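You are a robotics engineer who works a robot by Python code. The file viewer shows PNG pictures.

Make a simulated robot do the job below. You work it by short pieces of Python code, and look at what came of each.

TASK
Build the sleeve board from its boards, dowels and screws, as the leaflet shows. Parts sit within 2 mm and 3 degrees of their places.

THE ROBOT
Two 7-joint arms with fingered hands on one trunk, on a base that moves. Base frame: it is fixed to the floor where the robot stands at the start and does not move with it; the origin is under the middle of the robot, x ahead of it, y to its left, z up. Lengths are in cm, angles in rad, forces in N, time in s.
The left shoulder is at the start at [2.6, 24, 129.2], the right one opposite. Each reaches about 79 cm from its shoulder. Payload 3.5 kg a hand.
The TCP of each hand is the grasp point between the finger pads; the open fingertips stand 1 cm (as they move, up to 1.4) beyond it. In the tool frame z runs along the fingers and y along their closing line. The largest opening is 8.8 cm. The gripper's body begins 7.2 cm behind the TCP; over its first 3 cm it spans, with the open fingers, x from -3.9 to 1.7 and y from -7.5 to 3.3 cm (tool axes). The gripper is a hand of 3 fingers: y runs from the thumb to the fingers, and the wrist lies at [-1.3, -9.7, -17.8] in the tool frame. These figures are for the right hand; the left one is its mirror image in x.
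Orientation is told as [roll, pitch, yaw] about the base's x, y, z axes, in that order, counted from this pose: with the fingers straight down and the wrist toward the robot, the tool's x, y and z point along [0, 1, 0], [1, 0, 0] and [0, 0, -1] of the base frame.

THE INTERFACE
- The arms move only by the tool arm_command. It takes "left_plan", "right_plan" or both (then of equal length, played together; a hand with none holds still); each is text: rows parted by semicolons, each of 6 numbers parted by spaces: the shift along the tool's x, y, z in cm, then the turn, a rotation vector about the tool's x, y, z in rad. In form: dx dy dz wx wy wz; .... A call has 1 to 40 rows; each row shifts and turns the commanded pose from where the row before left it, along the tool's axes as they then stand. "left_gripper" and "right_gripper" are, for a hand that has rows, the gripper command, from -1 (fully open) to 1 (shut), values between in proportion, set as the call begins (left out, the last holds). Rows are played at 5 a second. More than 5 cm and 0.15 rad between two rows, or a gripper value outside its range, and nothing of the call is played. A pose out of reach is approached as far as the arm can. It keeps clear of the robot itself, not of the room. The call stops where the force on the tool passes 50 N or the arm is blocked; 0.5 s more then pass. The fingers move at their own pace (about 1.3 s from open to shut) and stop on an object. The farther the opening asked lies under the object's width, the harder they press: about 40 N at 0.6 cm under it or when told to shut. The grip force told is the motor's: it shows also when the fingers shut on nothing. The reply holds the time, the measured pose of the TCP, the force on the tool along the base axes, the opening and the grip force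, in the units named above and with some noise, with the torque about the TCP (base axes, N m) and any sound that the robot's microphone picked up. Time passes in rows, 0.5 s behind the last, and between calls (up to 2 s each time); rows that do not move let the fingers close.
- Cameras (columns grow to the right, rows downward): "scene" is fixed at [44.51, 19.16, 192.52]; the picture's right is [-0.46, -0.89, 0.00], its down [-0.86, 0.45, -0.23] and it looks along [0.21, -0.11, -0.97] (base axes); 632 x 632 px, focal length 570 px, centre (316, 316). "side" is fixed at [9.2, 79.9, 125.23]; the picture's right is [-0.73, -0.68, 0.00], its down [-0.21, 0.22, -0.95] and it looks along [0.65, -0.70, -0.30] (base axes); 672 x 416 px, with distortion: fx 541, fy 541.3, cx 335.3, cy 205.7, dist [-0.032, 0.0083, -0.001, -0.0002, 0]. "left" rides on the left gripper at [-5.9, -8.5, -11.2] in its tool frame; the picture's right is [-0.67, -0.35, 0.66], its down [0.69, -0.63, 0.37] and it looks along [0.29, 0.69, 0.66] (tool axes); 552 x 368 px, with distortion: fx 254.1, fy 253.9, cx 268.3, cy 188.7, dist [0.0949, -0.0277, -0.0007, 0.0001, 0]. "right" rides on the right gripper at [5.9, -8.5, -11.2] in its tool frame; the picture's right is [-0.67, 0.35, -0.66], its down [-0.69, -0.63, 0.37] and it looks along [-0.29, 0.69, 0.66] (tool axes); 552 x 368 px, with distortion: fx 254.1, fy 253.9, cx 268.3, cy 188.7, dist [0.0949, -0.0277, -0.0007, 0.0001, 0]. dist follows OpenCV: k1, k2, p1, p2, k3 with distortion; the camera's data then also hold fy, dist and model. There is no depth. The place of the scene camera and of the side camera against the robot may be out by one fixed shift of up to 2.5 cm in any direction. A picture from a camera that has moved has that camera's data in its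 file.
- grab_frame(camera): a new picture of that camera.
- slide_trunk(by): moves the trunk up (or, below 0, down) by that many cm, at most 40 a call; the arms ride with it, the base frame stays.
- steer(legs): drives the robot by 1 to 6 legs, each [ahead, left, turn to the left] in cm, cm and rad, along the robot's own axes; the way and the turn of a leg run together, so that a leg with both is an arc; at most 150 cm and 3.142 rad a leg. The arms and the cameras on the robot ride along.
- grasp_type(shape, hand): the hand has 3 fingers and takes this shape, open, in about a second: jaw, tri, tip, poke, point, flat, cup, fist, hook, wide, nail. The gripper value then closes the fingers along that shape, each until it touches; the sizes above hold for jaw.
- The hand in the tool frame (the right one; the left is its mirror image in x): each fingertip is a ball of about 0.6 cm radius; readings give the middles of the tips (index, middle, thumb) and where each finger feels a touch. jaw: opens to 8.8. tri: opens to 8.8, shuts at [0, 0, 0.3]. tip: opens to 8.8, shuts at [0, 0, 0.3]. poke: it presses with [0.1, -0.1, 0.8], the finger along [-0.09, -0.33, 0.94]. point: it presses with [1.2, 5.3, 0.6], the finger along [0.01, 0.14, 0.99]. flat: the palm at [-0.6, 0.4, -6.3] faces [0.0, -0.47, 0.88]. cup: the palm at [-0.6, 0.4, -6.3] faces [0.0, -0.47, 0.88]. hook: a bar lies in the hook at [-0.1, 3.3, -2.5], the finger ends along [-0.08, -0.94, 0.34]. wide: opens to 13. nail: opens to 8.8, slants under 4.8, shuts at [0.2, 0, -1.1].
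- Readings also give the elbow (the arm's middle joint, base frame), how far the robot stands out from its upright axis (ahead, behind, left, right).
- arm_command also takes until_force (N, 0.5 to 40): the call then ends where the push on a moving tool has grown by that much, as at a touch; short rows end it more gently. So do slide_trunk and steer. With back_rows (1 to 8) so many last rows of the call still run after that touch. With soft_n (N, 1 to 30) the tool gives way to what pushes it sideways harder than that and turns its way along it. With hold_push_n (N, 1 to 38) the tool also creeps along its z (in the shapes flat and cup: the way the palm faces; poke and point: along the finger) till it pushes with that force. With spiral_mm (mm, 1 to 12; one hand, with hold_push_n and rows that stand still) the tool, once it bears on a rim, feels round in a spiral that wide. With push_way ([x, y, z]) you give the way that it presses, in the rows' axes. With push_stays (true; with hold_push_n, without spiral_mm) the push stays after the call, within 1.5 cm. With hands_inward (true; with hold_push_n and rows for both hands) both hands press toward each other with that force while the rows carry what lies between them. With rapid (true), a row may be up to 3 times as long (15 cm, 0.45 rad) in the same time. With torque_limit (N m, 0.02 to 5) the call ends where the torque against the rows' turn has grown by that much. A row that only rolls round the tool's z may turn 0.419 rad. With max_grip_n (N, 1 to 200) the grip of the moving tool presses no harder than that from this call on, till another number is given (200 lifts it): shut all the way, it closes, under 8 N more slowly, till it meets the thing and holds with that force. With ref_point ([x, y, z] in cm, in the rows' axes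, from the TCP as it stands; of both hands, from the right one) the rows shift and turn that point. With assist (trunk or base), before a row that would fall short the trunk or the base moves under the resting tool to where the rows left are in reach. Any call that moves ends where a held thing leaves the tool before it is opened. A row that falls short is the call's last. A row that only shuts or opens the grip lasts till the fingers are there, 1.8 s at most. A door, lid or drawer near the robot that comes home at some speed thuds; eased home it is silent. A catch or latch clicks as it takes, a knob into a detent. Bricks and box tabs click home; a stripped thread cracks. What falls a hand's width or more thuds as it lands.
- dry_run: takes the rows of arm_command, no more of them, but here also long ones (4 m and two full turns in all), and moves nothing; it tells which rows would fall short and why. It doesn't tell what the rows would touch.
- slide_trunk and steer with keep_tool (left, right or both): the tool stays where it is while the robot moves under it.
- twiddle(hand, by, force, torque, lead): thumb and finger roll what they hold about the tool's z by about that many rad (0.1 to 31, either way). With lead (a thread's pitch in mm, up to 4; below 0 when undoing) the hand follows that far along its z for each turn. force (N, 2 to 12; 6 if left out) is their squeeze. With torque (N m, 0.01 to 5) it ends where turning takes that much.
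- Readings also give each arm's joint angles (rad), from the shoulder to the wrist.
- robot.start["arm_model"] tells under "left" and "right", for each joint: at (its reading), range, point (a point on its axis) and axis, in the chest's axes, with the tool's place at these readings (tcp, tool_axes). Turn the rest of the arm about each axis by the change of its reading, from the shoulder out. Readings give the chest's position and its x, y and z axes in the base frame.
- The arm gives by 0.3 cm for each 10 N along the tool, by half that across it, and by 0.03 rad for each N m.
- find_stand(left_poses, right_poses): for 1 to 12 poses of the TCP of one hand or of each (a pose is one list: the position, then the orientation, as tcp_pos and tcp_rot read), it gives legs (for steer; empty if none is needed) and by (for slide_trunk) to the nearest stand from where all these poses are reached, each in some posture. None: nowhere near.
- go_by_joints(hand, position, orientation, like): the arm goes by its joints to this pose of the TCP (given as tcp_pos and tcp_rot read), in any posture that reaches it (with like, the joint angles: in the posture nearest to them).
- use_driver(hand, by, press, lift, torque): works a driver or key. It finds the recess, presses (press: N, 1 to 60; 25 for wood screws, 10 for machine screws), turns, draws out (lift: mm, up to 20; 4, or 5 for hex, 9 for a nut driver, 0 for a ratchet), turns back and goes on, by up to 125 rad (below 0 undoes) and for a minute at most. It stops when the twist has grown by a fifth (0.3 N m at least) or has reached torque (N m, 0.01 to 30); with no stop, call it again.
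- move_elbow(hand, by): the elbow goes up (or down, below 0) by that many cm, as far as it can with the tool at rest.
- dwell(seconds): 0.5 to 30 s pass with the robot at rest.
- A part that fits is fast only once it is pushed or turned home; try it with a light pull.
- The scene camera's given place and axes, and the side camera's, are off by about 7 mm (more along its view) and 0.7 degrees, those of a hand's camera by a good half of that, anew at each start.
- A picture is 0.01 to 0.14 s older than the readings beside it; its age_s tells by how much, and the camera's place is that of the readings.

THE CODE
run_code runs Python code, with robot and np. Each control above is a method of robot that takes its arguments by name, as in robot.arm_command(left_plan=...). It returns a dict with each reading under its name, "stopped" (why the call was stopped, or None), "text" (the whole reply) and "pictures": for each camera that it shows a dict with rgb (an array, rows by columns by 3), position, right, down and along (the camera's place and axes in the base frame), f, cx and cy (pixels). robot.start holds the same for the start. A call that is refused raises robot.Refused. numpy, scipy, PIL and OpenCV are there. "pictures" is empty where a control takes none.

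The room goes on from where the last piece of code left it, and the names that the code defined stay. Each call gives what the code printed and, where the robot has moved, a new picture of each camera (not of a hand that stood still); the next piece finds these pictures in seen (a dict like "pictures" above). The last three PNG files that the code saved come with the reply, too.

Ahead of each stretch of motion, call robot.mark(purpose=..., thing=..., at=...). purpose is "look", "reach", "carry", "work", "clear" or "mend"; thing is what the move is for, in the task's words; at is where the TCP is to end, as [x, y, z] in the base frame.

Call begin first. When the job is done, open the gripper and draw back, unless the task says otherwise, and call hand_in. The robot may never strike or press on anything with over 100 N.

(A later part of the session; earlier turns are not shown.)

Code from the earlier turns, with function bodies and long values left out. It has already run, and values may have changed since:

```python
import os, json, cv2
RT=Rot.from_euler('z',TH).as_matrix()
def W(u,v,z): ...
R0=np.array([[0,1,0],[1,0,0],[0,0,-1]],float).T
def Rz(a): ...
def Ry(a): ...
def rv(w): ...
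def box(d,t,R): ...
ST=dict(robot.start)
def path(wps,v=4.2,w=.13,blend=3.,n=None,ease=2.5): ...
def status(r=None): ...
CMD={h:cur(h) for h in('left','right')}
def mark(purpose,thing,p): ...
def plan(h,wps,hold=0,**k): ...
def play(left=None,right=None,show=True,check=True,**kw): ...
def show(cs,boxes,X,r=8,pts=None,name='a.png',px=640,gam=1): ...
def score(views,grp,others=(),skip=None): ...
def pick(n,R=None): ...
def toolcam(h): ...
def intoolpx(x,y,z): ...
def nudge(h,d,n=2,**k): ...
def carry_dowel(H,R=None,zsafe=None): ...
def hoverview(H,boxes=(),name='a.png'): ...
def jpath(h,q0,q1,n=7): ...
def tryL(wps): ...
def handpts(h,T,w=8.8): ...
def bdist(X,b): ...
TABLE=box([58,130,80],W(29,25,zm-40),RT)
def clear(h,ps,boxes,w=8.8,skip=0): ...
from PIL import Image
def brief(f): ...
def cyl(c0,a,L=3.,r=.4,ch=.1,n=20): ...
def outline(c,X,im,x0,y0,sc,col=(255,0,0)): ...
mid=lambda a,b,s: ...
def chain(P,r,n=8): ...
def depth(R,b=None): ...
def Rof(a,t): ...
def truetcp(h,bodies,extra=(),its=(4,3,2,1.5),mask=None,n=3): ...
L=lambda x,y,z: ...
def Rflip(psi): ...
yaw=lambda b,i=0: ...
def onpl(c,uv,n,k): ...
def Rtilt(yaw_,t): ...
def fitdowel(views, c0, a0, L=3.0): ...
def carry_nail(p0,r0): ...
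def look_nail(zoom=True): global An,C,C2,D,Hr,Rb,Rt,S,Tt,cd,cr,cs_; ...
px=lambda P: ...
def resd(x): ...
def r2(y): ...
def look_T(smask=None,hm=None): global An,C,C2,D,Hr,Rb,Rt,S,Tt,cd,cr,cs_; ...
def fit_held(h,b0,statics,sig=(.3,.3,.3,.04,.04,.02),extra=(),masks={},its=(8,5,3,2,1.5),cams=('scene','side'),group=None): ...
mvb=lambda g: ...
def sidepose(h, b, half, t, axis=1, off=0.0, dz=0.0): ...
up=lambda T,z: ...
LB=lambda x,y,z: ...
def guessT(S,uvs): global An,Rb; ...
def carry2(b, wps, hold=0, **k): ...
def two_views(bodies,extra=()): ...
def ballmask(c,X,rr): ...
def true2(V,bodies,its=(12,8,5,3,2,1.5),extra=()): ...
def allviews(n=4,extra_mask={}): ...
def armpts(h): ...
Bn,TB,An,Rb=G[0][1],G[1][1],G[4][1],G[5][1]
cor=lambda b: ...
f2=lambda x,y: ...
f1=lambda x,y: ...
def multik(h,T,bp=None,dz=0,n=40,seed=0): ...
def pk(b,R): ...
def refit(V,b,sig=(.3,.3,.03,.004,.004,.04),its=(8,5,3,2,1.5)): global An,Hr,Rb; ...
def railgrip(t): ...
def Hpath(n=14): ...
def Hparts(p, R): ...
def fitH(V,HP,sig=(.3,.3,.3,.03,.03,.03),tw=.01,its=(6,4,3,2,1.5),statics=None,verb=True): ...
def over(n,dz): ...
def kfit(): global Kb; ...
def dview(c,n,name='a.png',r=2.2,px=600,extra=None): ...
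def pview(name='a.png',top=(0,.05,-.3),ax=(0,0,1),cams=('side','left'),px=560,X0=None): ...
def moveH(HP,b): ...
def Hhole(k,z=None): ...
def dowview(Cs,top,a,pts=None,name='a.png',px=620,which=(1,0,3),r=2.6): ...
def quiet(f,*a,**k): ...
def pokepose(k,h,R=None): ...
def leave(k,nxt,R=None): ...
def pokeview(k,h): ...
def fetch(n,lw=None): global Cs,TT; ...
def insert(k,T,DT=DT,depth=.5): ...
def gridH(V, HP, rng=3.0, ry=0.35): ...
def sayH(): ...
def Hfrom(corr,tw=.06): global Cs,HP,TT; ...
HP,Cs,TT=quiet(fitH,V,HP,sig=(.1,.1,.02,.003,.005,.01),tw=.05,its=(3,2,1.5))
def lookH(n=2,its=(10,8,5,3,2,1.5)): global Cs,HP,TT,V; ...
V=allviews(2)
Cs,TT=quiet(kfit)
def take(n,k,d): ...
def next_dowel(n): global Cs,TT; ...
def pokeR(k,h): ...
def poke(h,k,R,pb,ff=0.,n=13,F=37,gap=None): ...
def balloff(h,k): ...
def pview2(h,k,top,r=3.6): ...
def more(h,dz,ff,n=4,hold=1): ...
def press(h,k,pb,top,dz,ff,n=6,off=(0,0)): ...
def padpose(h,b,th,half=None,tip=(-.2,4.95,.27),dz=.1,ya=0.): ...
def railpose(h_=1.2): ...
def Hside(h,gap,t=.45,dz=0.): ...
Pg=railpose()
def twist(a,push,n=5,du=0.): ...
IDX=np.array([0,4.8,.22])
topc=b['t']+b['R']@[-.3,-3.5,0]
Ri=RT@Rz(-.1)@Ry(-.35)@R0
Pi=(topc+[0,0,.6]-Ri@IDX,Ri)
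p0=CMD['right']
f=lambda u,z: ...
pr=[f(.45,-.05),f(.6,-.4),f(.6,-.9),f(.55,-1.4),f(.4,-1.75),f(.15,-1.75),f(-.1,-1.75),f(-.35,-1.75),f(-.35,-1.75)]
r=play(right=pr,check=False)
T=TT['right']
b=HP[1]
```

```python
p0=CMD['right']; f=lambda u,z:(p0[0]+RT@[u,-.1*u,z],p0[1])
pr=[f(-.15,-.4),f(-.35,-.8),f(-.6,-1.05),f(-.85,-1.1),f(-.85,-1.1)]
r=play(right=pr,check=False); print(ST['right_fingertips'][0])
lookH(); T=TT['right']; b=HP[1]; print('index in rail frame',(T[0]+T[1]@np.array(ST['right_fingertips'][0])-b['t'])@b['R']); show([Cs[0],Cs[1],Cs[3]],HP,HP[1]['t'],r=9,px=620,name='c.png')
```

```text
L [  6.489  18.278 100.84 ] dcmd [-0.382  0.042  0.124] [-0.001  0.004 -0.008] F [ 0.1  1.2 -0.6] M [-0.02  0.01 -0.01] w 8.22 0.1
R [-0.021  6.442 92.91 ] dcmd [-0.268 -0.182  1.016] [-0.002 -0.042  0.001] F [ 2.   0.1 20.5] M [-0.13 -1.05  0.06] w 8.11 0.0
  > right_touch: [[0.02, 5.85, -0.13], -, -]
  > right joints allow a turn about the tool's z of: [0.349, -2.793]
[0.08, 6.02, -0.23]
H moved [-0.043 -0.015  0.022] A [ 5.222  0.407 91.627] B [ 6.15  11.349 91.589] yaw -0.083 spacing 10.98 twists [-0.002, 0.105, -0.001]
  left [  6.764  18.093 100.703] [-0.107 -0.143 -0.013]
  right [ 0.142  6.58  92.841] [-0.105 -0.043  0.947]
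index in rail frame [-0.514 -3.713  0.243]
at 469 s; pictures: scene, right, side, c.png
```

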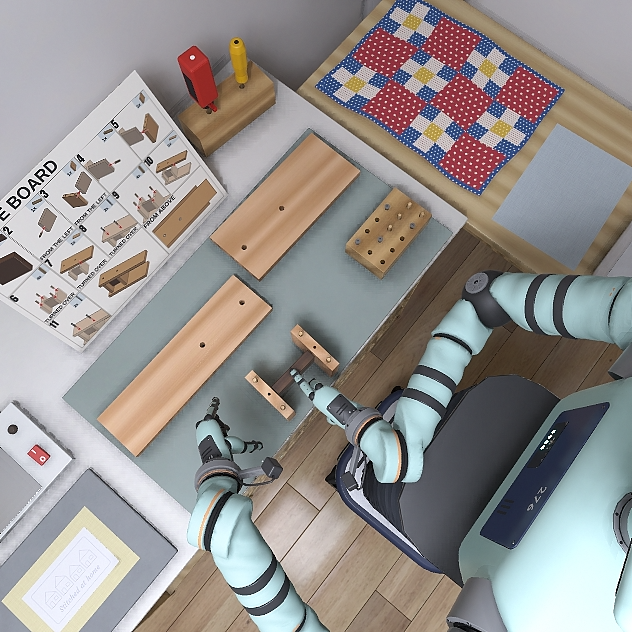

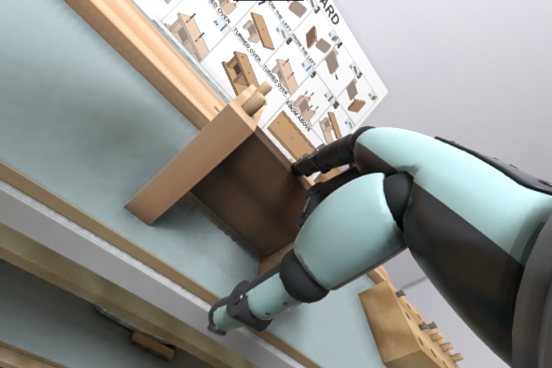

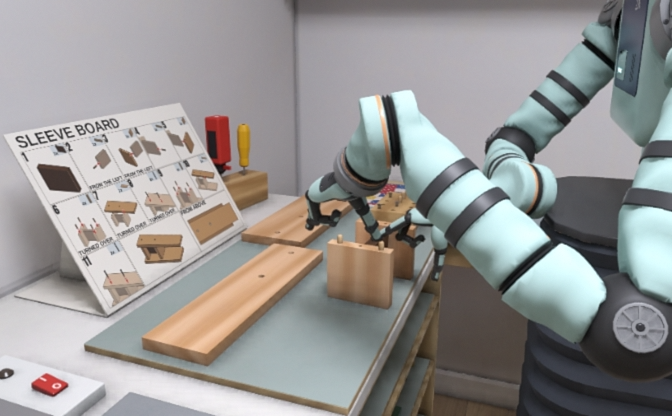

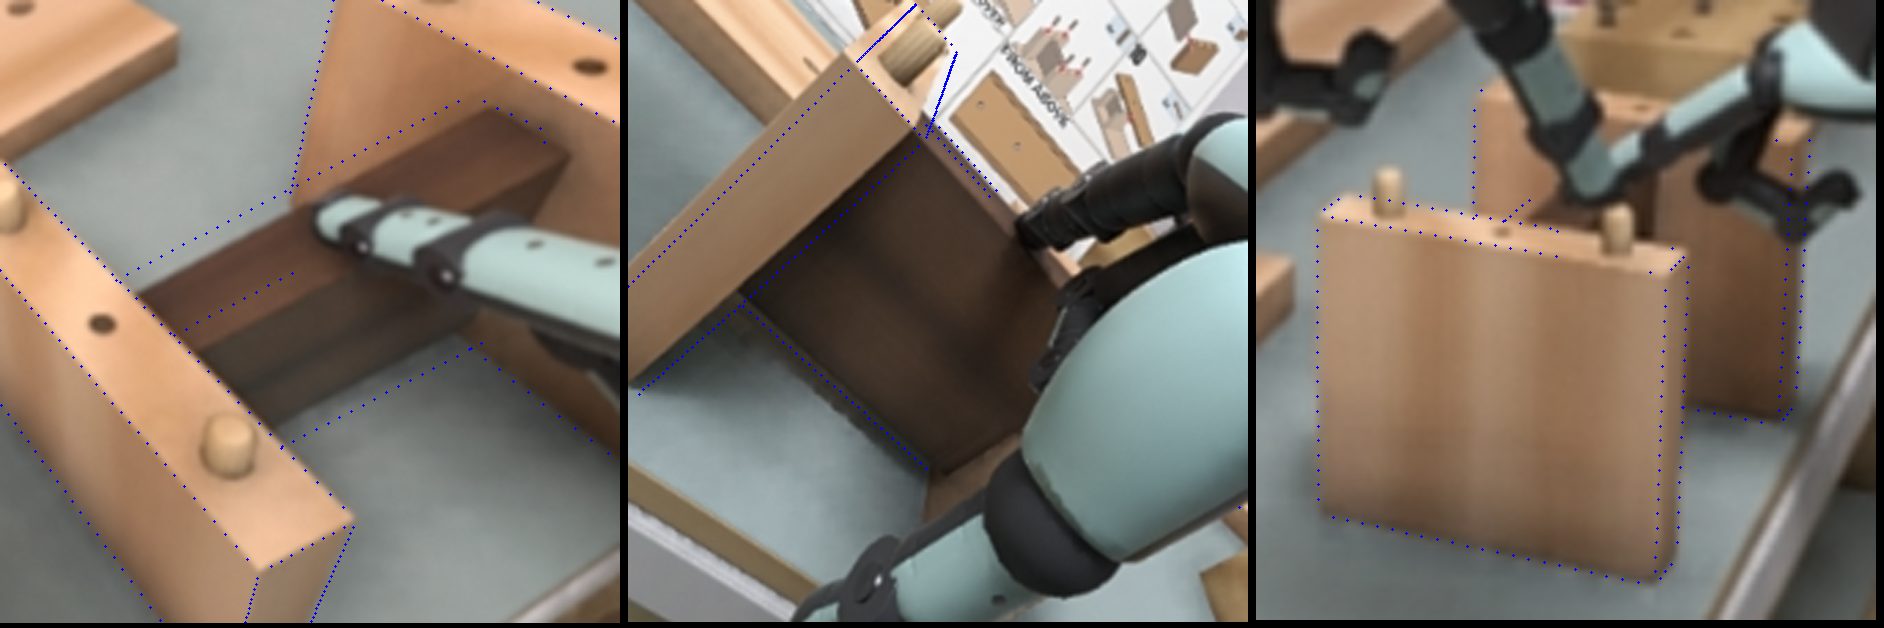

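```python
def scan_twist(V,HP,Cs,angs=np.arange(-.25,.26,.01)):
    b0=HP[1]; tw0=np.arcsin(-b0['R'][2,0]); c0=(HP[0]['t']+HP[2]['t'])/2; out=[]
    for a in angs:
        b=box(b0['d'],c0,b0['R']@Rz(a-tw0)); out.append(score(Cs,[b],[HP[0],HP[2]]+XTRA,None))
    out=np.array(out); i=np.argmax(out); print('best twist %.3f'%angs[i],np.round(out[max(0,i-3):i+4]))
    return [HP[0],box(b0['d'],c0,b0['R']@Rz(angs[i]-tw0)),HP[2]]
XTRA=[]
HP=scan_twist(V,HP,Cs); lookH(its=(4,3,2,1.5)); T=TT['right']; b=HP[1]; print('index in rail frame',(T[0]+T[1]@np.array(ST['right_fingertips'][0])-b['t'])@b['R']); show([Cs[0],Cs[1],Cs[3]],HP,HP[1]['t'],r=9,px=620,name='c.png')
```

```text
best twist -0.040 [ 83. 100. 113. 123. 121.  95.  65.]
H moved [-0.011  0.144  0.014] A [ 5.186  0.566 91.677] B [ 6.11  11.484 91.641] yaw -0.086 spacing 10.96 twists [0.002, -0.094, 0.001]
  left [  6.733  18.218 100.678] [-0.138 -0.018 -0.038]
  right [-0.052  6.433 92.924] [-0.299 -0.191  1.03 ]
index in rail frame [ 0.095 -3.819 -0.103]
at 472 s; pictures: c.png
```

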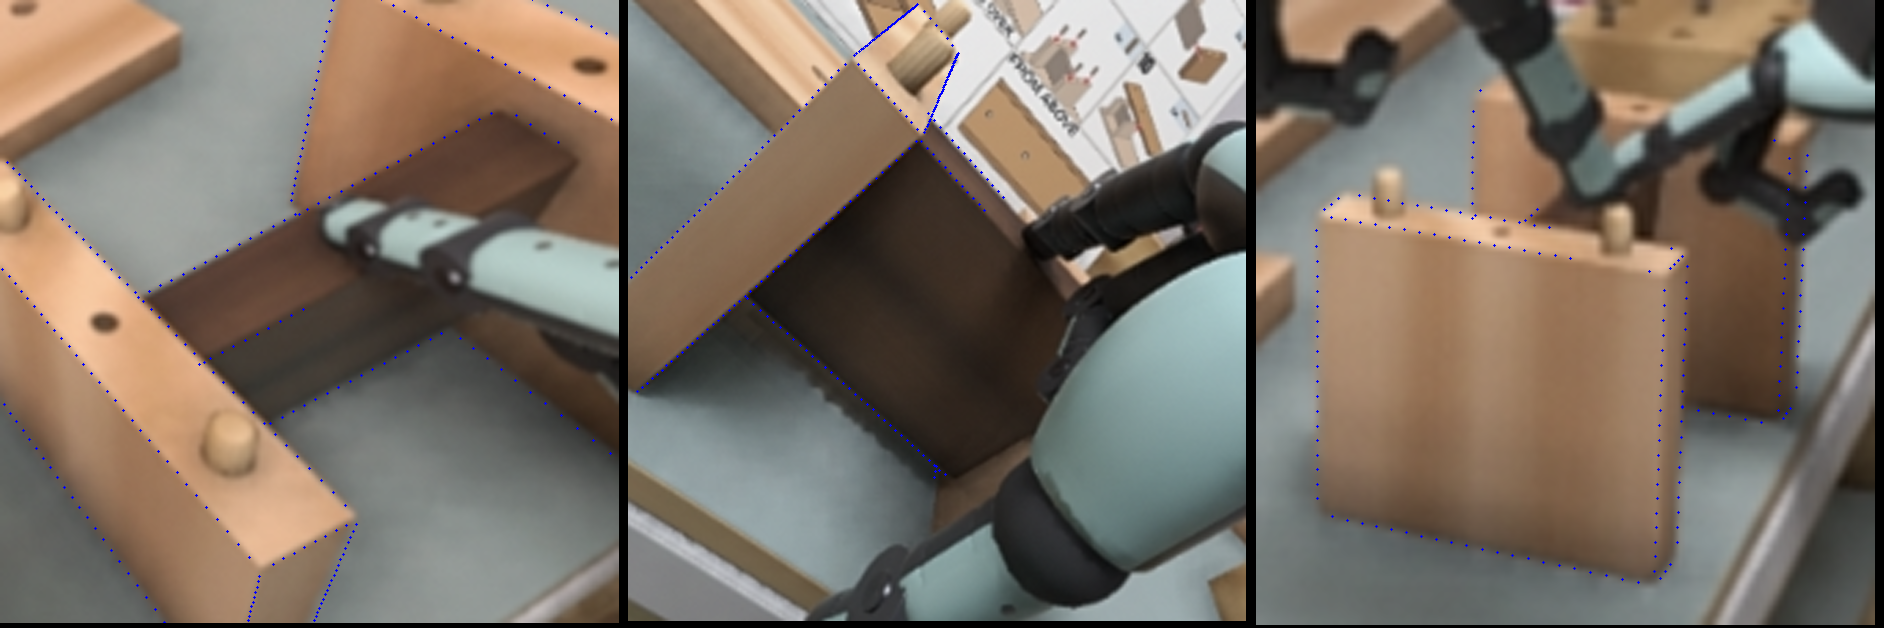

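```python
p0=CMD['right']; f=lambda u,z:(p0[0]+RT@[u,-.1*u,z],p0[1])
r=play(right=[f(.25,0),f(.5,0),f(.7,0),f(.7,0)],check=False); print(ST['right_fingertips'][0],ST['clock'])
def lookH2():
    global HP,V,Cs,TT
    lookH(n=1,its=(5,3,2,1.5)); HP=scan_twist(V,HP,Cs); HP,Cs,TT=quiet(fitH,V,HP,sig=(.1,.1,.02,.003,.005,.01),tw=.03,its=(3,2,1.5)); sayH()
lookH2(); T=TT['right']; b=HP[1]; print('index in rail frame',(T[0]+T[1]@np.array(ST['right_fingertips'][0])-b['t'])@b['R']); show([Cs[0],Cs[1],Cs[3]],HP,HP[1]['t'],r=9,px=620,name='c.png')
```

```text
L [  6.476  18.197 101.02 ] dcmd [-0.395 -0.039  0.304] [-0.001  0.004 -0.008] F [ 0.3 -0.8 -0.1] M [ 0.01 -0.01  0.  ] w 8.22 0.1
R [ 0.404  6.37  93.17 ] dcmd [-0.543 -0.184  1.276] [-0.003 -0.048 -0.   ] F [-3.8 -0.8 23.6] M [-0.16 -1.26 -0.05] w 7.49 0.1
  > right_touch: [[0.04, 5.56, 0.09], -, -]
  > right joints allow a turn about the tool's z of: [0.349, -2.793]
[-0.01, 5.56, -0.25] 475.0
H moved [ 0.048 -0.068 -0.002] A [ 5.266  0.483 91.663] B [ 6.141 11.449 91.63 ] yaw -0.083 spacing 11.00 twists [0.001, -0.037, -0.0]
  left [  6.638  18.191 100.778] [-0.232 -0.044  0.062]
  right [ 0.516  6.399 93.092] [-0.431 -0.155  1.198]
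best twist -0.030 [ 74.  97. 113. 122. 105.  80.  62.]
A [ 5.31   0.374 91.626] B [ 6.147 11.423 91.626] yaw -0.078 spacing 11.08 twists [0.0, -0.032, 0.0]
index in rail frame [-0.068 -3.856 -0.083]
at 475 s; pictures: scene, right, side, c.png
```

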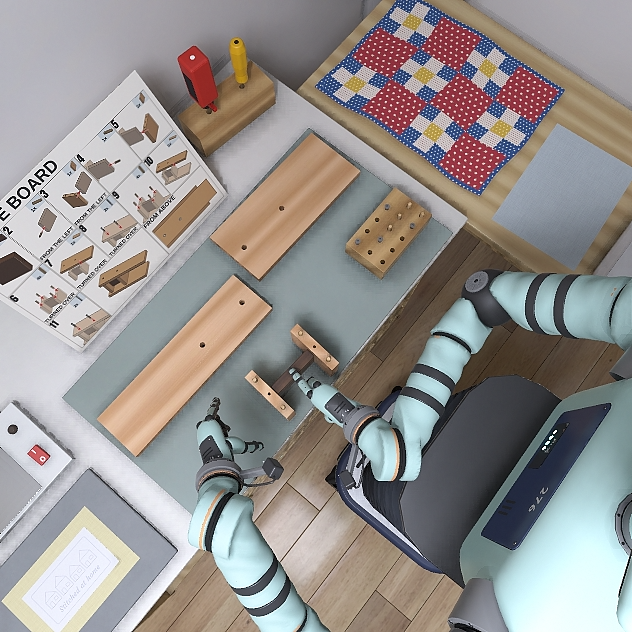

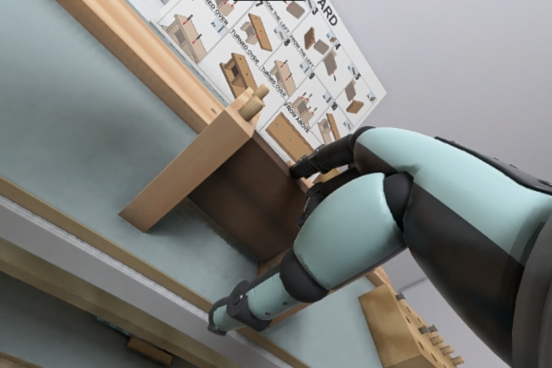

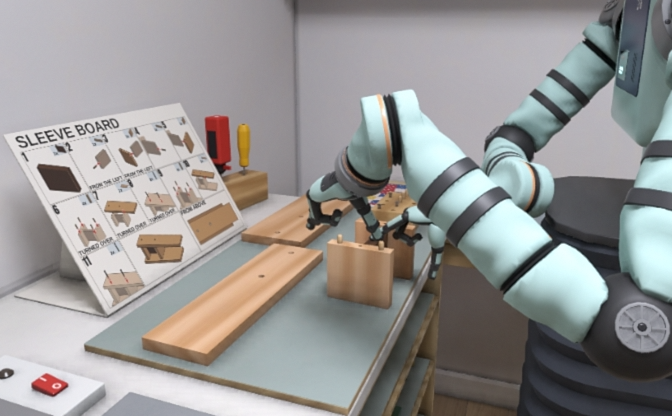

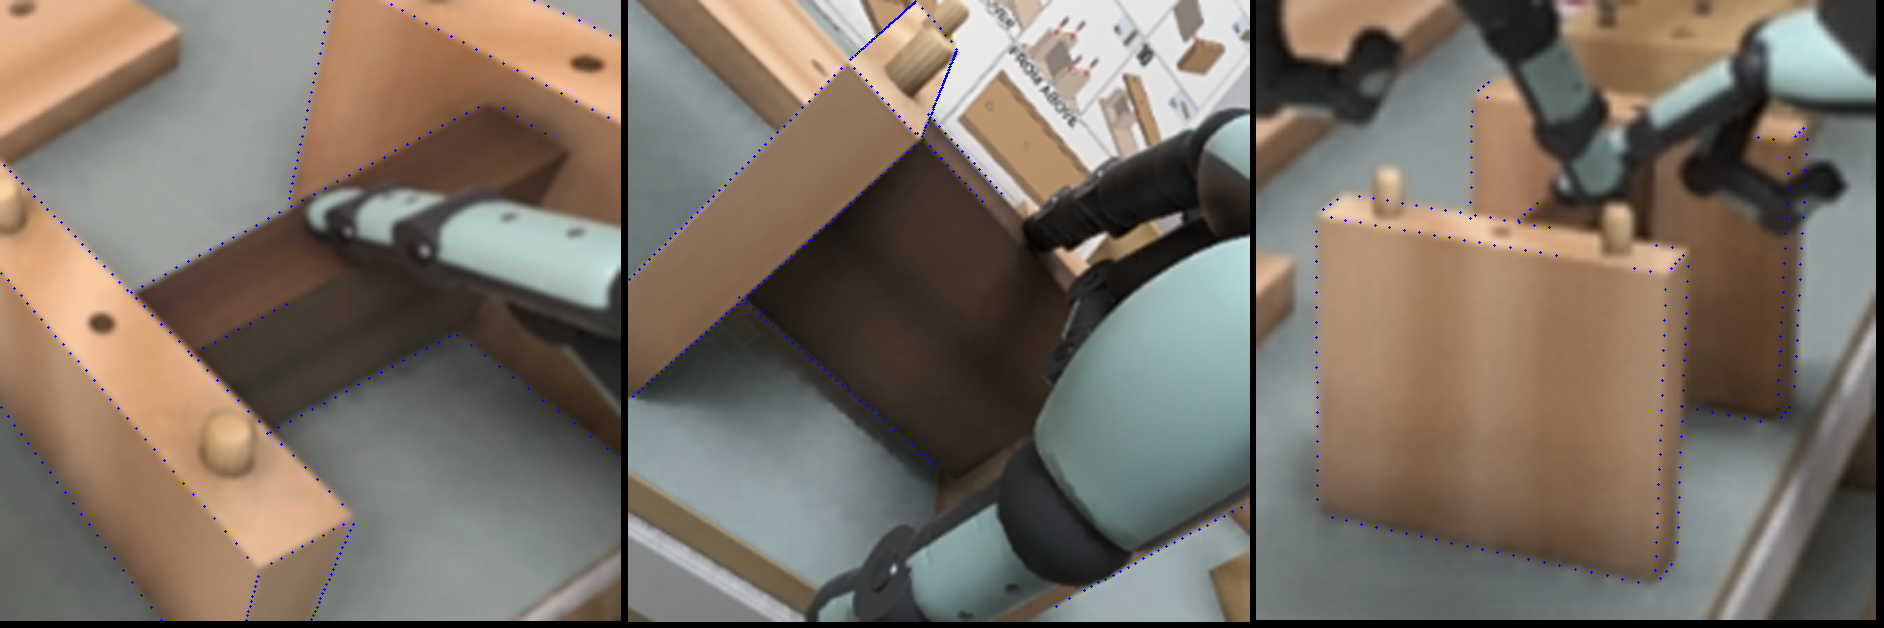

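```python
p0=CMD['right']; PR=Hside('right',.7,t=.4,dz=.2); PL=Hside('left',.7,t=.4,dz=.2)
u1=(p0[0]+RT@[.2,0,1.2],p0[1]); u2=(p0[0]+RT@[.45,0,2.8],p0[1])
pr=[u1,u2]+path([u2,(W(3.5,4,100.5),mid(p0[1],PR[1],.4)),(PR[0]+RT@[0,-1.5,9],PR[1]),up(PR,2.5),PR],v=3,blend=2,ease=1.5)
pl=[CMD['left']]*4+path([CMD['left'],(PL[0]+RT@[0,1,3],PL[1]),PL],n=len(pr)-4)
dow=[box([.8,.8,2.1],Hhole(k),RT) for k in('An','Af','Bn','Bf')]
clear('right',pr[2:],dict(A=HP[0],rail=HP[1],B=HP[2],An=dow[0],Af=dow[1],table=TABLE),w=6); clear('left',pl,dict(B=HP[2],top=TB),w=4)
mark('mend','posts',PR[0]); r=play(right=pr[:3],check=False,show=False)
r=play(left=pl[3:],right=pr[3:],left_gripper=.15,right_gripper=.15,max_grip_n=1)
lookH2(); show([Cs[0],Cs[1],Cs[3]],HP,HP[1]['t'],r=9,px=620,name='c.png')
```

```text
right {'A': (0.2, 'row', 8, 'pt', 0), 'rail': (0.7, 'row', 0, 'pt', 1), 'B': (3.6, 'row', 0, 'pt', 0), 'An': (1.4, 'row', 6, 'pt', 2), 'Af': (1.0, 'row', 6, 'pt', 0), 'table': (3.7, 'row', 8, 'pt', 1)}
left {'B': (0.2, 'row', 10, 'pt', 0), 'top': (8.2, 'row', 10, 'pt', 1)}
L [ 6.081 13.41  92.15 ] dcmd [-0.288 -0.292  0.066] [-0.001  0.005 -0.007] F [ 0.6 -0.1  0.3] M [-0.02 -0.03 -0.01] w 3.77 0.1
R [ 4.931 -2.281 92.26 ] dcmd [-0.251 -0.369  0.176] [-0.002 -0.004 -0.003] F [-0.2 -0.2 -0.7] M [-0.04  0.01  0.03] w 3.79 0.0
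  > left joints allow a turn about the tool's z of: [4.712, -0.873]
  > right joints allow a turn about the tool's z of: [1.047, -5.934]
H moved [-0.009 -0.041 -0.026] A [ 5.315  0.363 91.628] B [ 6.166 11.276 91.619] yaw -0.075 spacing 10.95 twists [-0.001, -0.023, -0.003]
  left [ 6.329 13.387 92.068] [-0.04  -0.314 -0.016]
  right [ 4.983 -2.266 92.183] [-0.199 -0.354  0.099]
best twist -0.030 [ 86. 148. 231. 279. 127.  91.  72.]
A [ 5.295  0.376 91.64 ] B [ 6.146 11.411 91.645] yaw -0.075 spacing 11.07 twists [-0.001, -0.025, 0.002]
at 479 s; pictures: scene, right, left, side, c.png
```

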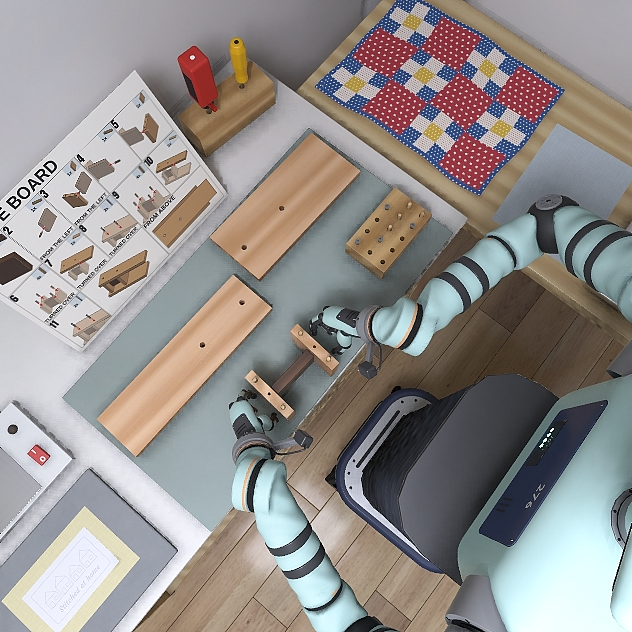

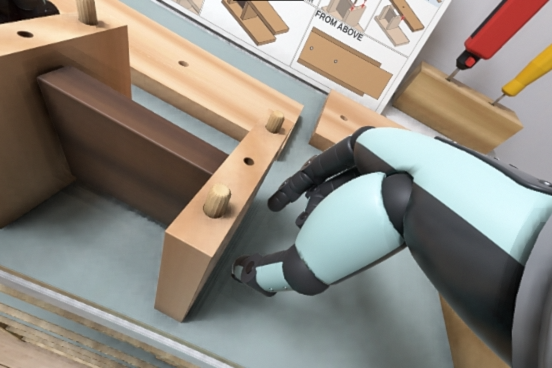

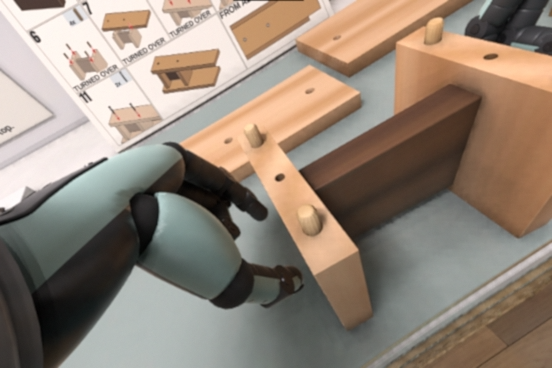

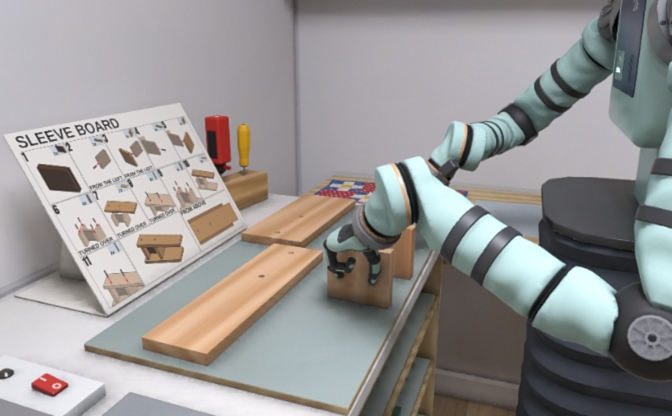

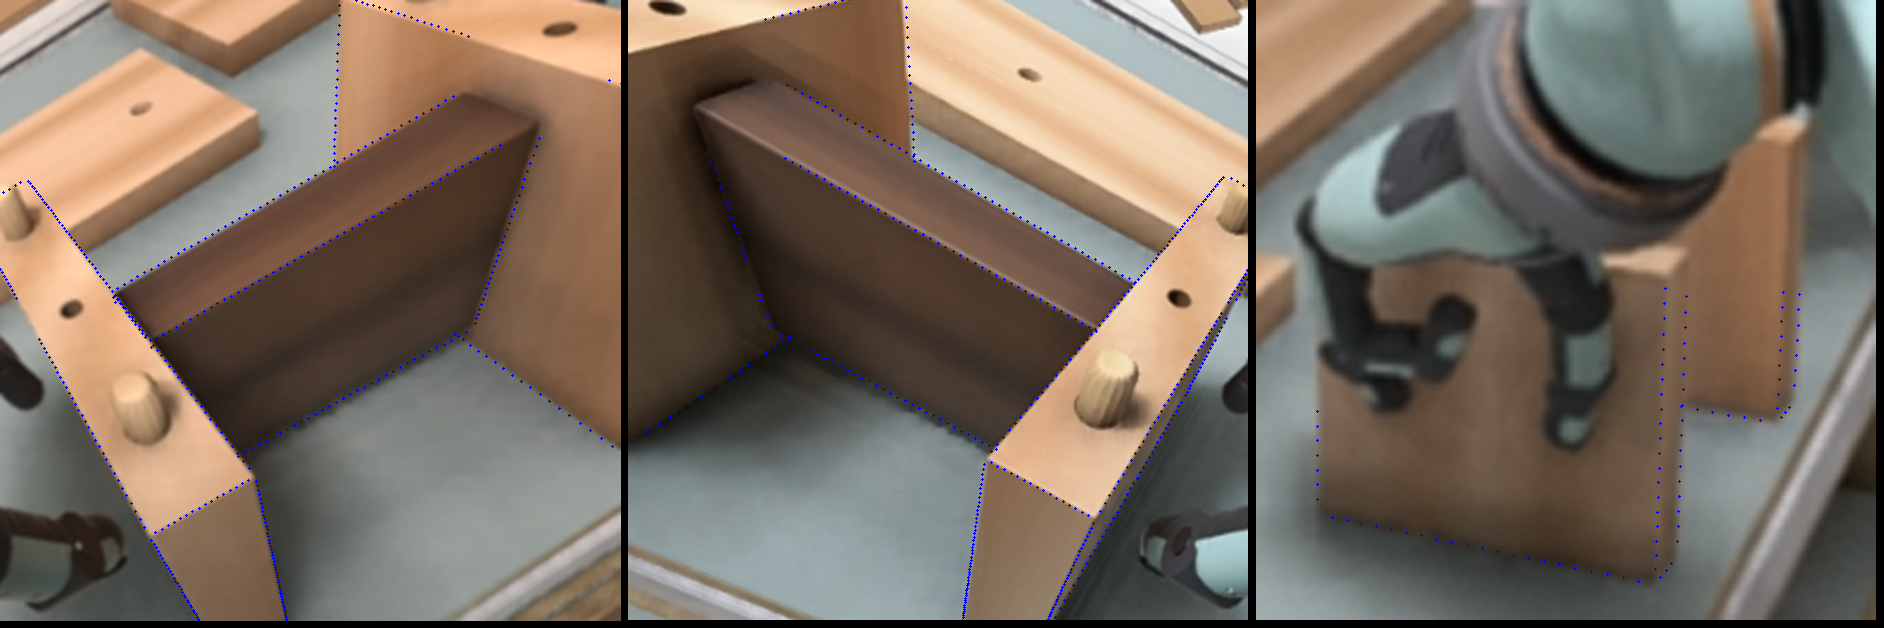

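```python
for h in TT: CMD[h]=(CMD[h][0]+.9*(TT[h][0]-CMD[h][0]),CMD[h][1])
PR=Hside('right',.1,t=.4,dz=.2); PL=Hside('left',.1,t=.4,dz=.2)
mark('work','posts',PR[0]); r=play(left=path([CMD['left'],PL],n=3),right=path([CMD['right'],PR],n=3),check=False,show=False)
r=play(left=[PL]*10,right=[PR]*10,hands_inward=True,hold_push_n=30,check=False); print(ST['left_fingertips'],ST['right_fingertips'],ST.get('left_mean force'))
lookH2(); show([Cs[0],Cs[1],Cs[3]],HP,HP[1]['t'],r=9,px=620,name='c.png')
```

```text
L [ 6.069 12.741 92.35 ] dcmd [-0.255 -0.35   0.247] [ 0.021 -0.     0.012] F [ 3.3 30.7  1.2] M [ 0.27 -0.19  0.3 ] w 3.59 0.1
R [ 5.324 -0.742 92.2  ] dcmd [0.106 0.57  0.102] [-0.019  0.001 -0.014] F [ -3.  -31.6   3.8] M [-0.24 -0.06 -0.19] w 3.54 0.1
  > left_touch: [[-0.06, 2.71, 1.02], -, [-0.06, -2.88, 0.98]]
  > right_touch: [[0.05, 2.7, 0.87], -, [0.01, -2.82, 0.83]]
  > left joints allow a turn about the tool's z of: [4.887, -0.698]
  > right joints allow a turn about the tool's z of: [1.047, -5.411]
[[0.05, 2.45, 0.36], [0.83, -0.32, -3.99], [0.15, -2.51, 0.18]] [[-0.02, 2.5, 0.29], [-0.74, -0.41, -3.98], [-0.35, -2.54, 0.31]] [-7.77, 22.44, 1.46]
H moved [ 0.253  0.234 -0.007] A [ 5.584  0.754 91.62 ] B [ 6.328 11.494 91.631] yaw -0.067 spacing 10.77 twists [-0.0, -0.031, 0.002]
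  left [ 6.224 12.696 92.225] [-0.099 -0.395  0.122]
  right [ 5.394 -0.626 92.139] [0.176 0.685 0.041]
best twist -0.030 [ 82. 146. 252. 304. 166.  91.  73.]
A [ 5.583  0.754 91.631] B [ 6.328 11.49  91.643] yaw -0.067 spacing 10.76 twists [-0.0, -0.031, 0.003]
at 483 s; pictures: scene, right, left, side, c.png
```

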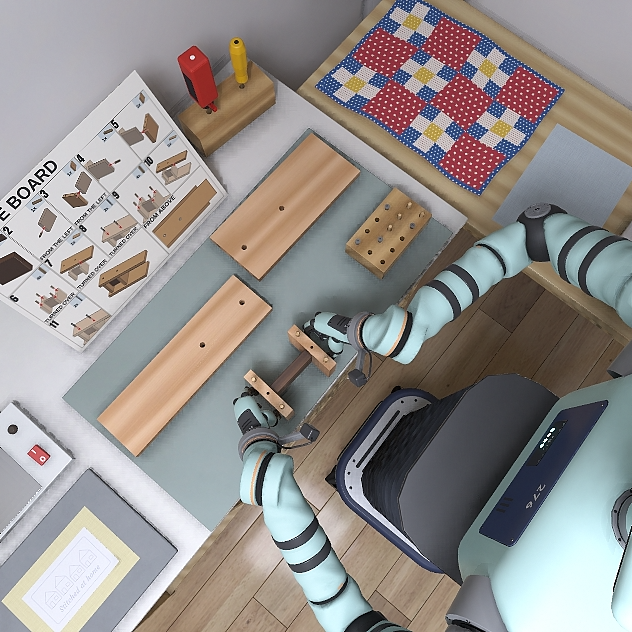

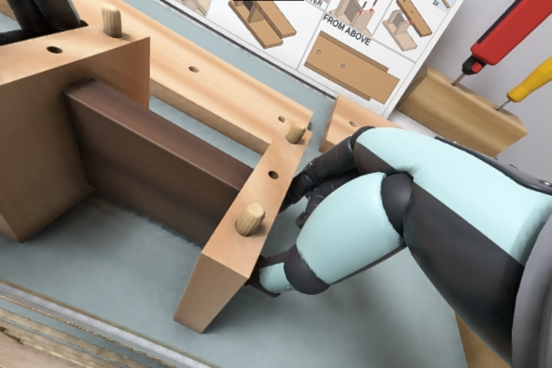

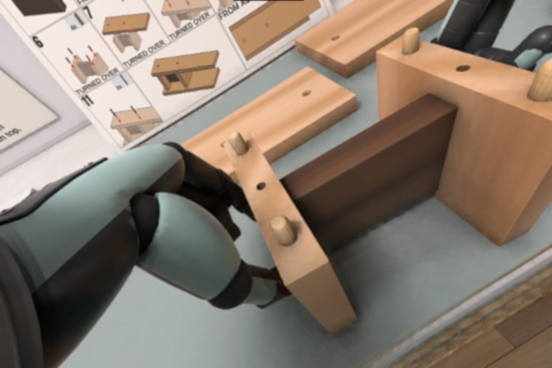

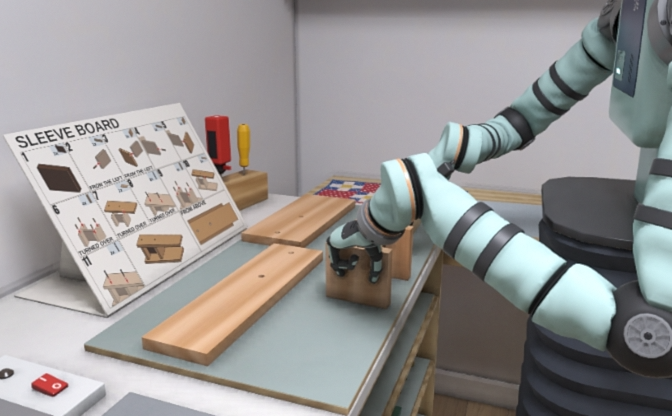

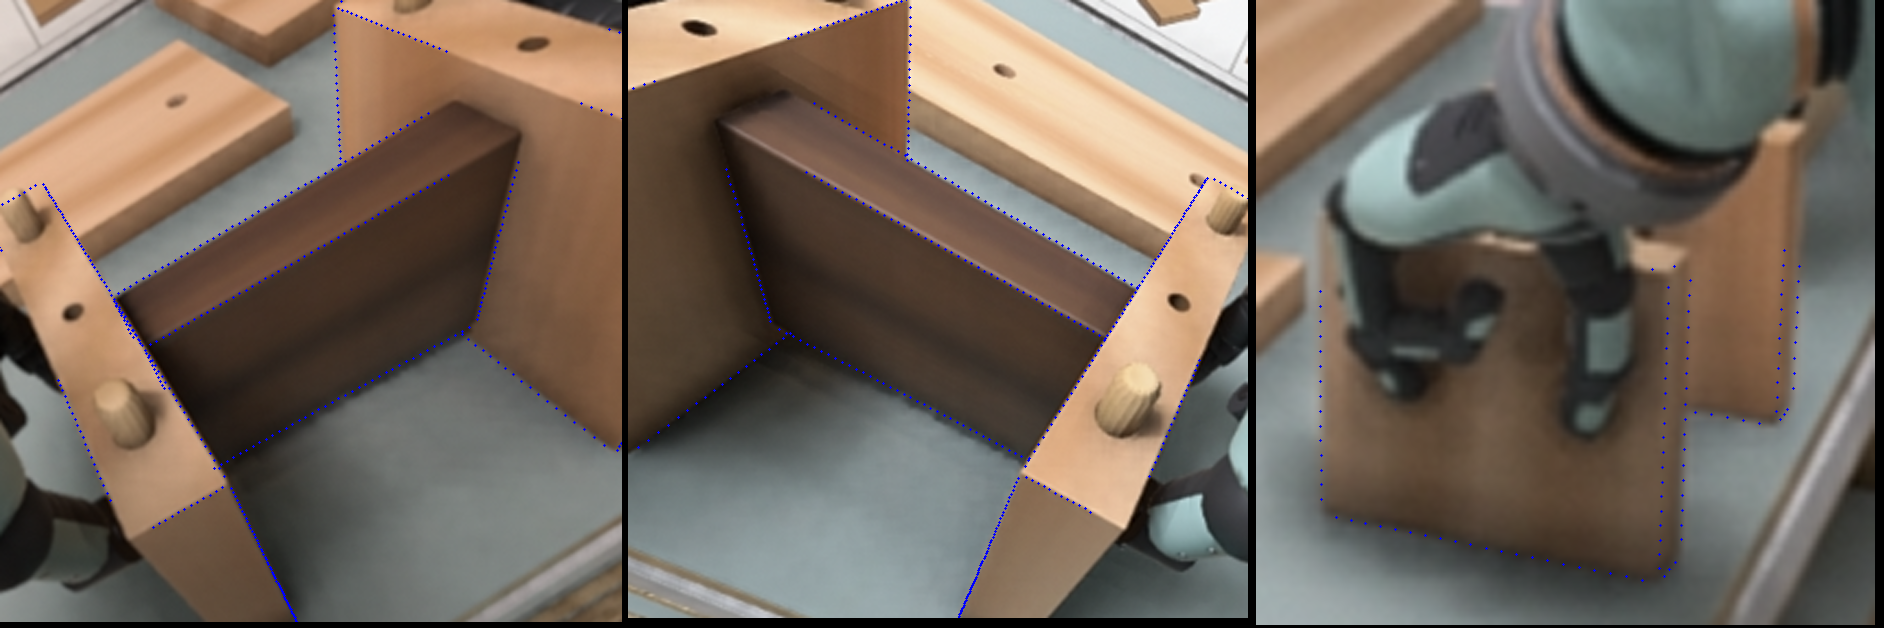

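```python
import inspect
status()
print(ST['text'])
V=allviews(2)
Image.fromarray(cv2.resize(V['scene']['rgb'],None,fx=1.6,fy=1.6,interpolation=cv2.INTER_CUBIC)).save('a.png')
Image.fromarray(cv2.resize(V['side']['rgb'],None,fx=1.8,fy=1.8,interpolation=cv2.INTER_CUBIC)).save('b.png')
Image.fromarray(np.concatenate([V['left']['rgb'],V['right']['rgb']],1)).save('c.png')
```

```text
L [ 6.069 12.741 92.35 ] dcmd [-0.255 -0.35   0.247] [ 0.021 -0.     0.012] F [ 3.3 30.7  1.2] M [ 0.27 -0.19  0.3 ] w 3.59 0.1
R [ 5.324 -0.742 92.2  ] dcmd [0.106 0.57  0.102] [-0.019  0.001 -0.014] F [ -3.  -31.6   3.8] M [-0.24 -0.06 -0.19] w 3.54 0.1
clock: 483.4
left_tcp_pos: [56.8, 22.8, 92.35]
left_tcp_rot: [-0.379, 0.001, 0.338]
left_contact_force: [-9.0, 29.5, 1.2]
left_mean force: [-7.77, 22.44, 1.46]
left_ft_torque: [0.32, -0.07, 0.3]
left_grip_width: 3.59
left_gripper_force: 0.1
left_shape: tip
left_fingertips: [[0.05, 2.45, 0.36], [0.83, -0.32, -3.99], [0.15, -2.51, 0.18]]
left_touch: [[-0.06, 2.71, 1.02], -, [-0.06, -2.88, 0.98]]
left_joint angles: [0.075, 0.269, -0.262, 2.014, 0.817, -1.477, 0.885]
left_elbow: [17.5, 25.8, 99.74]
right_tcp_pos: [61.39, 10.1, 92.2]
right_tcp_rot: [0.381, -0.001, 0.313]
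right_contact_force: [9.6, -30.3, 3.8]
right_mean force: [7.13, -23.49, 2.46]
right_ft_torque: [-0.2, -0.15, -0.19]
right_grip_width: 3.54
right_gripper_force: 0.1
right_shape: tip
right_fingertips: [[-0.02, 2.5, 0.29], [-0.74, -0.41, -3.98], [-0.35, -2.54, 0.31]]
right_touch: [[0.05, 2.7, 0.87], -, [0.01, -2.82, 0.83]]
right_joint angles: [0.644, 0.527, -1.131, 1.951, 0.579, -1.504, 2.093]
right_elbow: [58.42, -28.44, 107.94]
left joints allow a turn about the tool's z of: [4.887, -0.698]
right joints allow a turn about the tool's z of: [1.047, -5.411]
trunk travel left (down, up): [-36.3, 9.1]
robot x, y, heading: [24.46, -5.98, 0.414]
stands out: [45.3, 25.3, 37.5, 41.1]
chest position: [22.53, -6.35, 128.79]
chest axes: [[0.9155, 0.4017, -0.0247], [-0.4018, 0.9157, 0.0001], [0.0226, 0.0098, 0.9997]]
at 483 s; pictures: a.png, b.png, c.png
```

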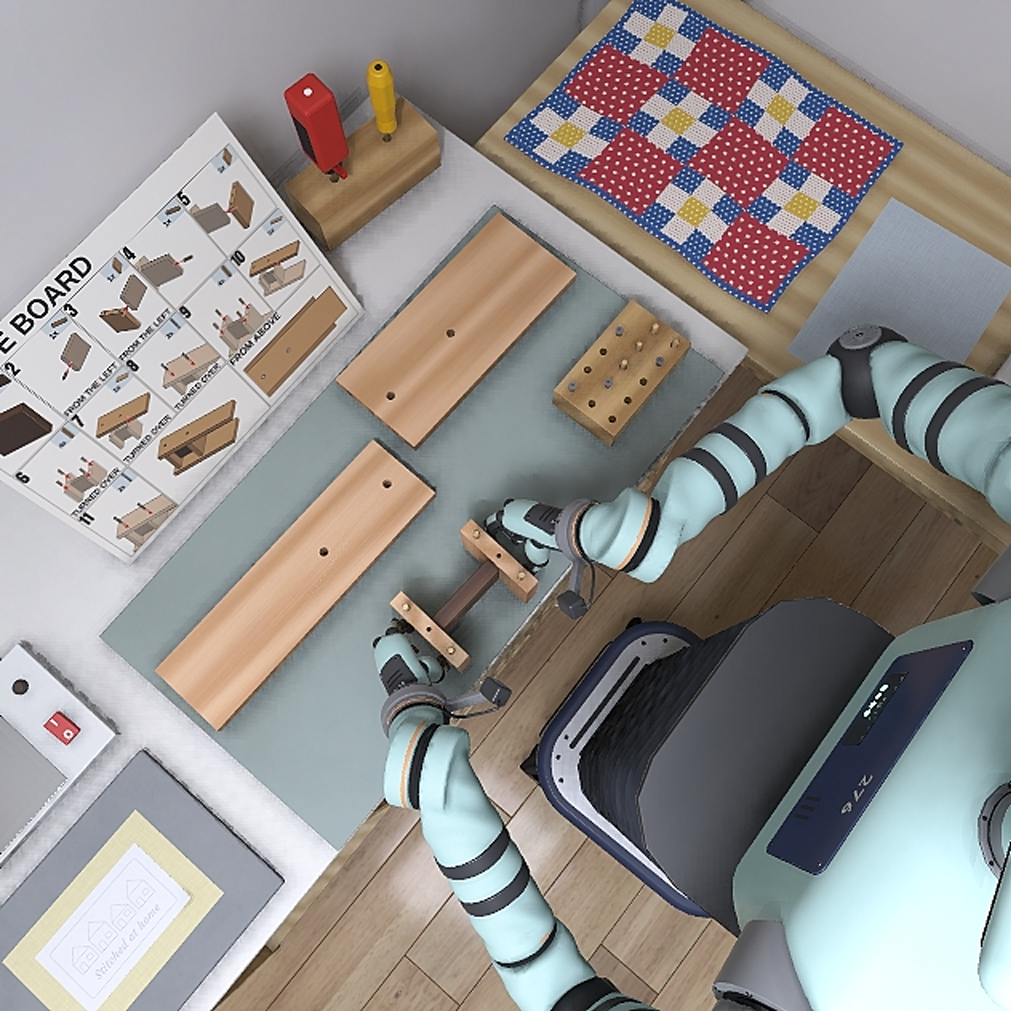

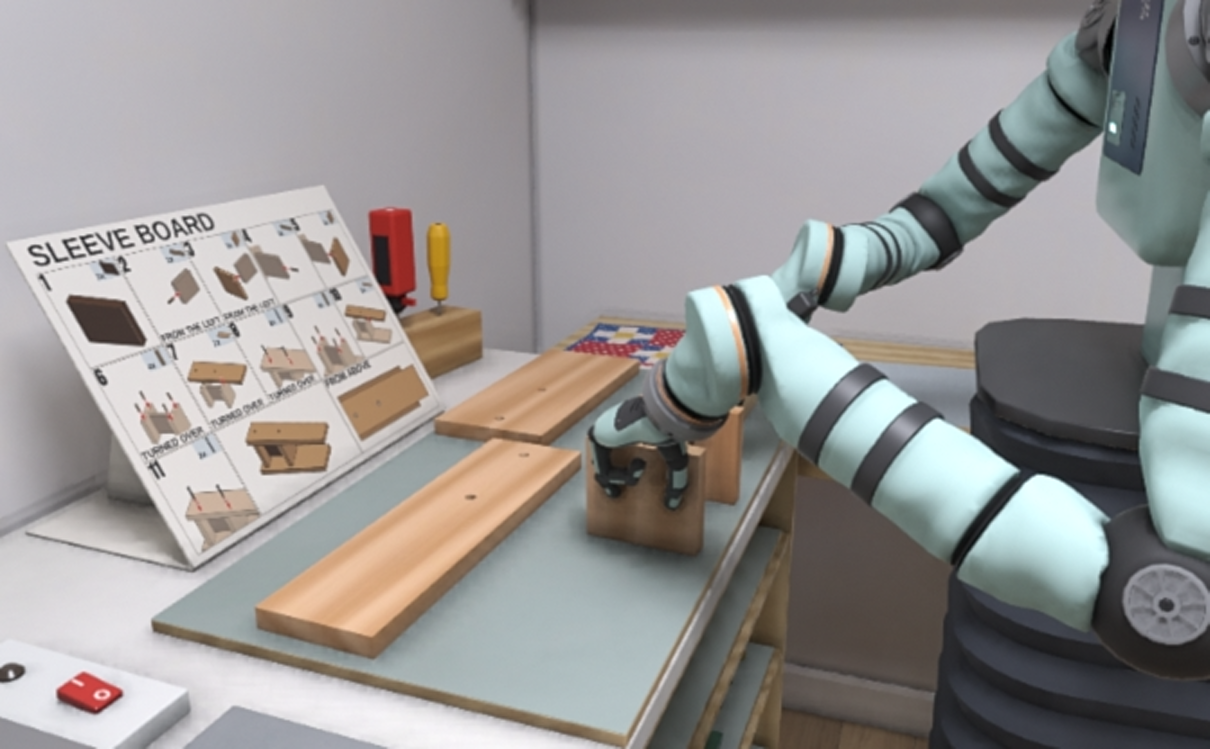

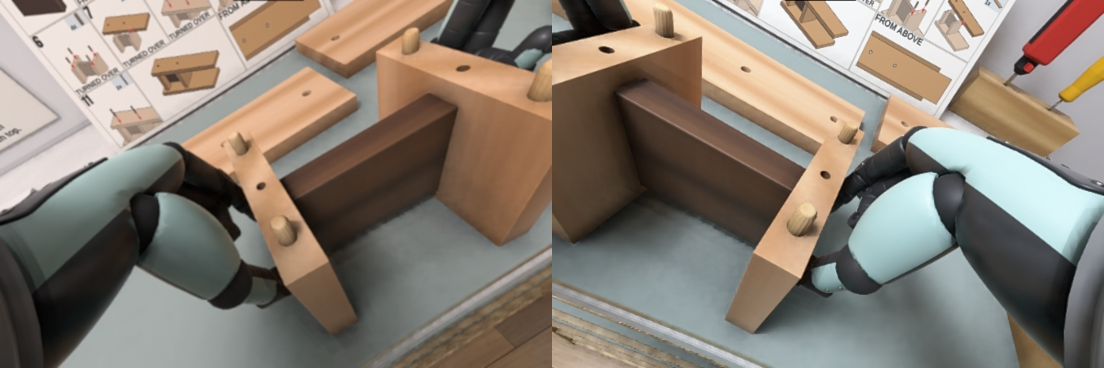

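```python
c0=(HP[0]['t']+HP[2]['t'])/2; bH=box([10,12.6,9],c0,RT@Rz(yaw(HP[0])))
c1=W(8.4,5.2,c0[2]); R1=RT@Rz(-.037)
mark('carry','posts and rail',CMD['right'][0]+(c1-c0))
P2=carry2(bH,[(c0+[0,0,.7],bH['R']),(c1+[0,0,.7],R1),(c1,R1)],hold=2,v=.5,w=.02,blend=.4,ease=1.5)
print(len(P2['left']))
r=play(**P2,hands_inward=True,hold_push_n=20,max_grip_n=1)
print(r['text'])
```

```text
11
L [ 8.247 11.652 92.38 ] dcmd [-0.314 -0.525  0.277] [0.011 0.004 0.006] F [-0.9 19.   0.6] M [ 0.18 -0.02  0.37] w 3.63 0.8
R [ 7.851 -1.545 92.21 ] dcmd [-0.032  0.708  0.112] [-0.01   0.003 -0.017] F [ -1.9 -18.8   1.5] M [-0.15  0.02 -0.3 ] w 3.87 1.0
  > left_touch: [[-0.09, 2.64, 0.87], -, [-0.23, -2.54, 0.68]]
  > right_touch: [[0.08, 2.65, 0.83], -, [-0.03, -2.66, 0.75]]
  > left joints allow a turn about the tool's z of: [4.712, -0.698]
  > right joints allow a turn about the tool's z of: [1.222, -5.411]
clock: 485.8
left_tcp_pos: [59.23, 22.65, 92.38]
left_tcp_rot: [-0.389, 0.004, 0.362]
left_contact_force: [-8.3, 17.1, 0.6]
left_mean force: [-6.8, 17.14, 1.12]
left_ft_torque: [0.17, 0.05, 0.37]
left_grip_width: 3.63
left_gripper_force: 0.8
left_shape: tip
left_fingertips: [[0.07, 2.54, 0.28], [0.86, -0.34, -4.09], [0.15, -2.51, 0.18]]
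left_touch: [[-0.09, 2.64, 0.87], -, [-0.23, -2.54, 0.68]]
left_joint angles: [0.138, 0.239, -0.265, 1.937, 0.791, -1.466, 0.908]
left_elbow: [20.06, 25.46, 99.79]
right_tcp_pos: [64.03, 10.35, 92.21]
right_tcp_rot: [0.39, 0.002, 0.339]
right_contact_force: [5.6, -18.0, 1.5]
right_mean force: [6.17, -17.75, 1.79]
right_ft_torque: [-0.15, -0.04, -0.3]
right_grip_width: 3.87
right_gripper_force: 1.0
right_shape: tip
right_fingertips: [[-0.02, 2.5, 0.29], [-0.7, -0.39, -4.06], [-0.36, -2.48, 0.21]]
right_touch: [[0.08, 2.65, 0.83], -, [-0.03, -2.66, 0.75]]
right_joint angles: [0.682, 0.562, -1.11, 1.887, 0.613, -1.384, 2.002]
right_elbow: [59.22, -29.07, 109.27]
left joints allow a turn about the tool's z of: [4.712, -0.698]
right joints allow a turn about the tool's z of: [1.222, -5.411]
trunk travel left (down, up): [-36.3, 9.1]
robot x, y, heading: [24.46, -5.98, 0.414]
stands out: [47.5, 25.3, 36.5, 41.9]
chest position: [22.52, -6.45, 128.91]
chest axes: [[0.9155, 0.4016, -0.0244], [-0.4018, 0.9157, 0.0001], [0.0224, 0.0098, 0.9997]]
at 486 s; pictures: scene, right, left, side
```

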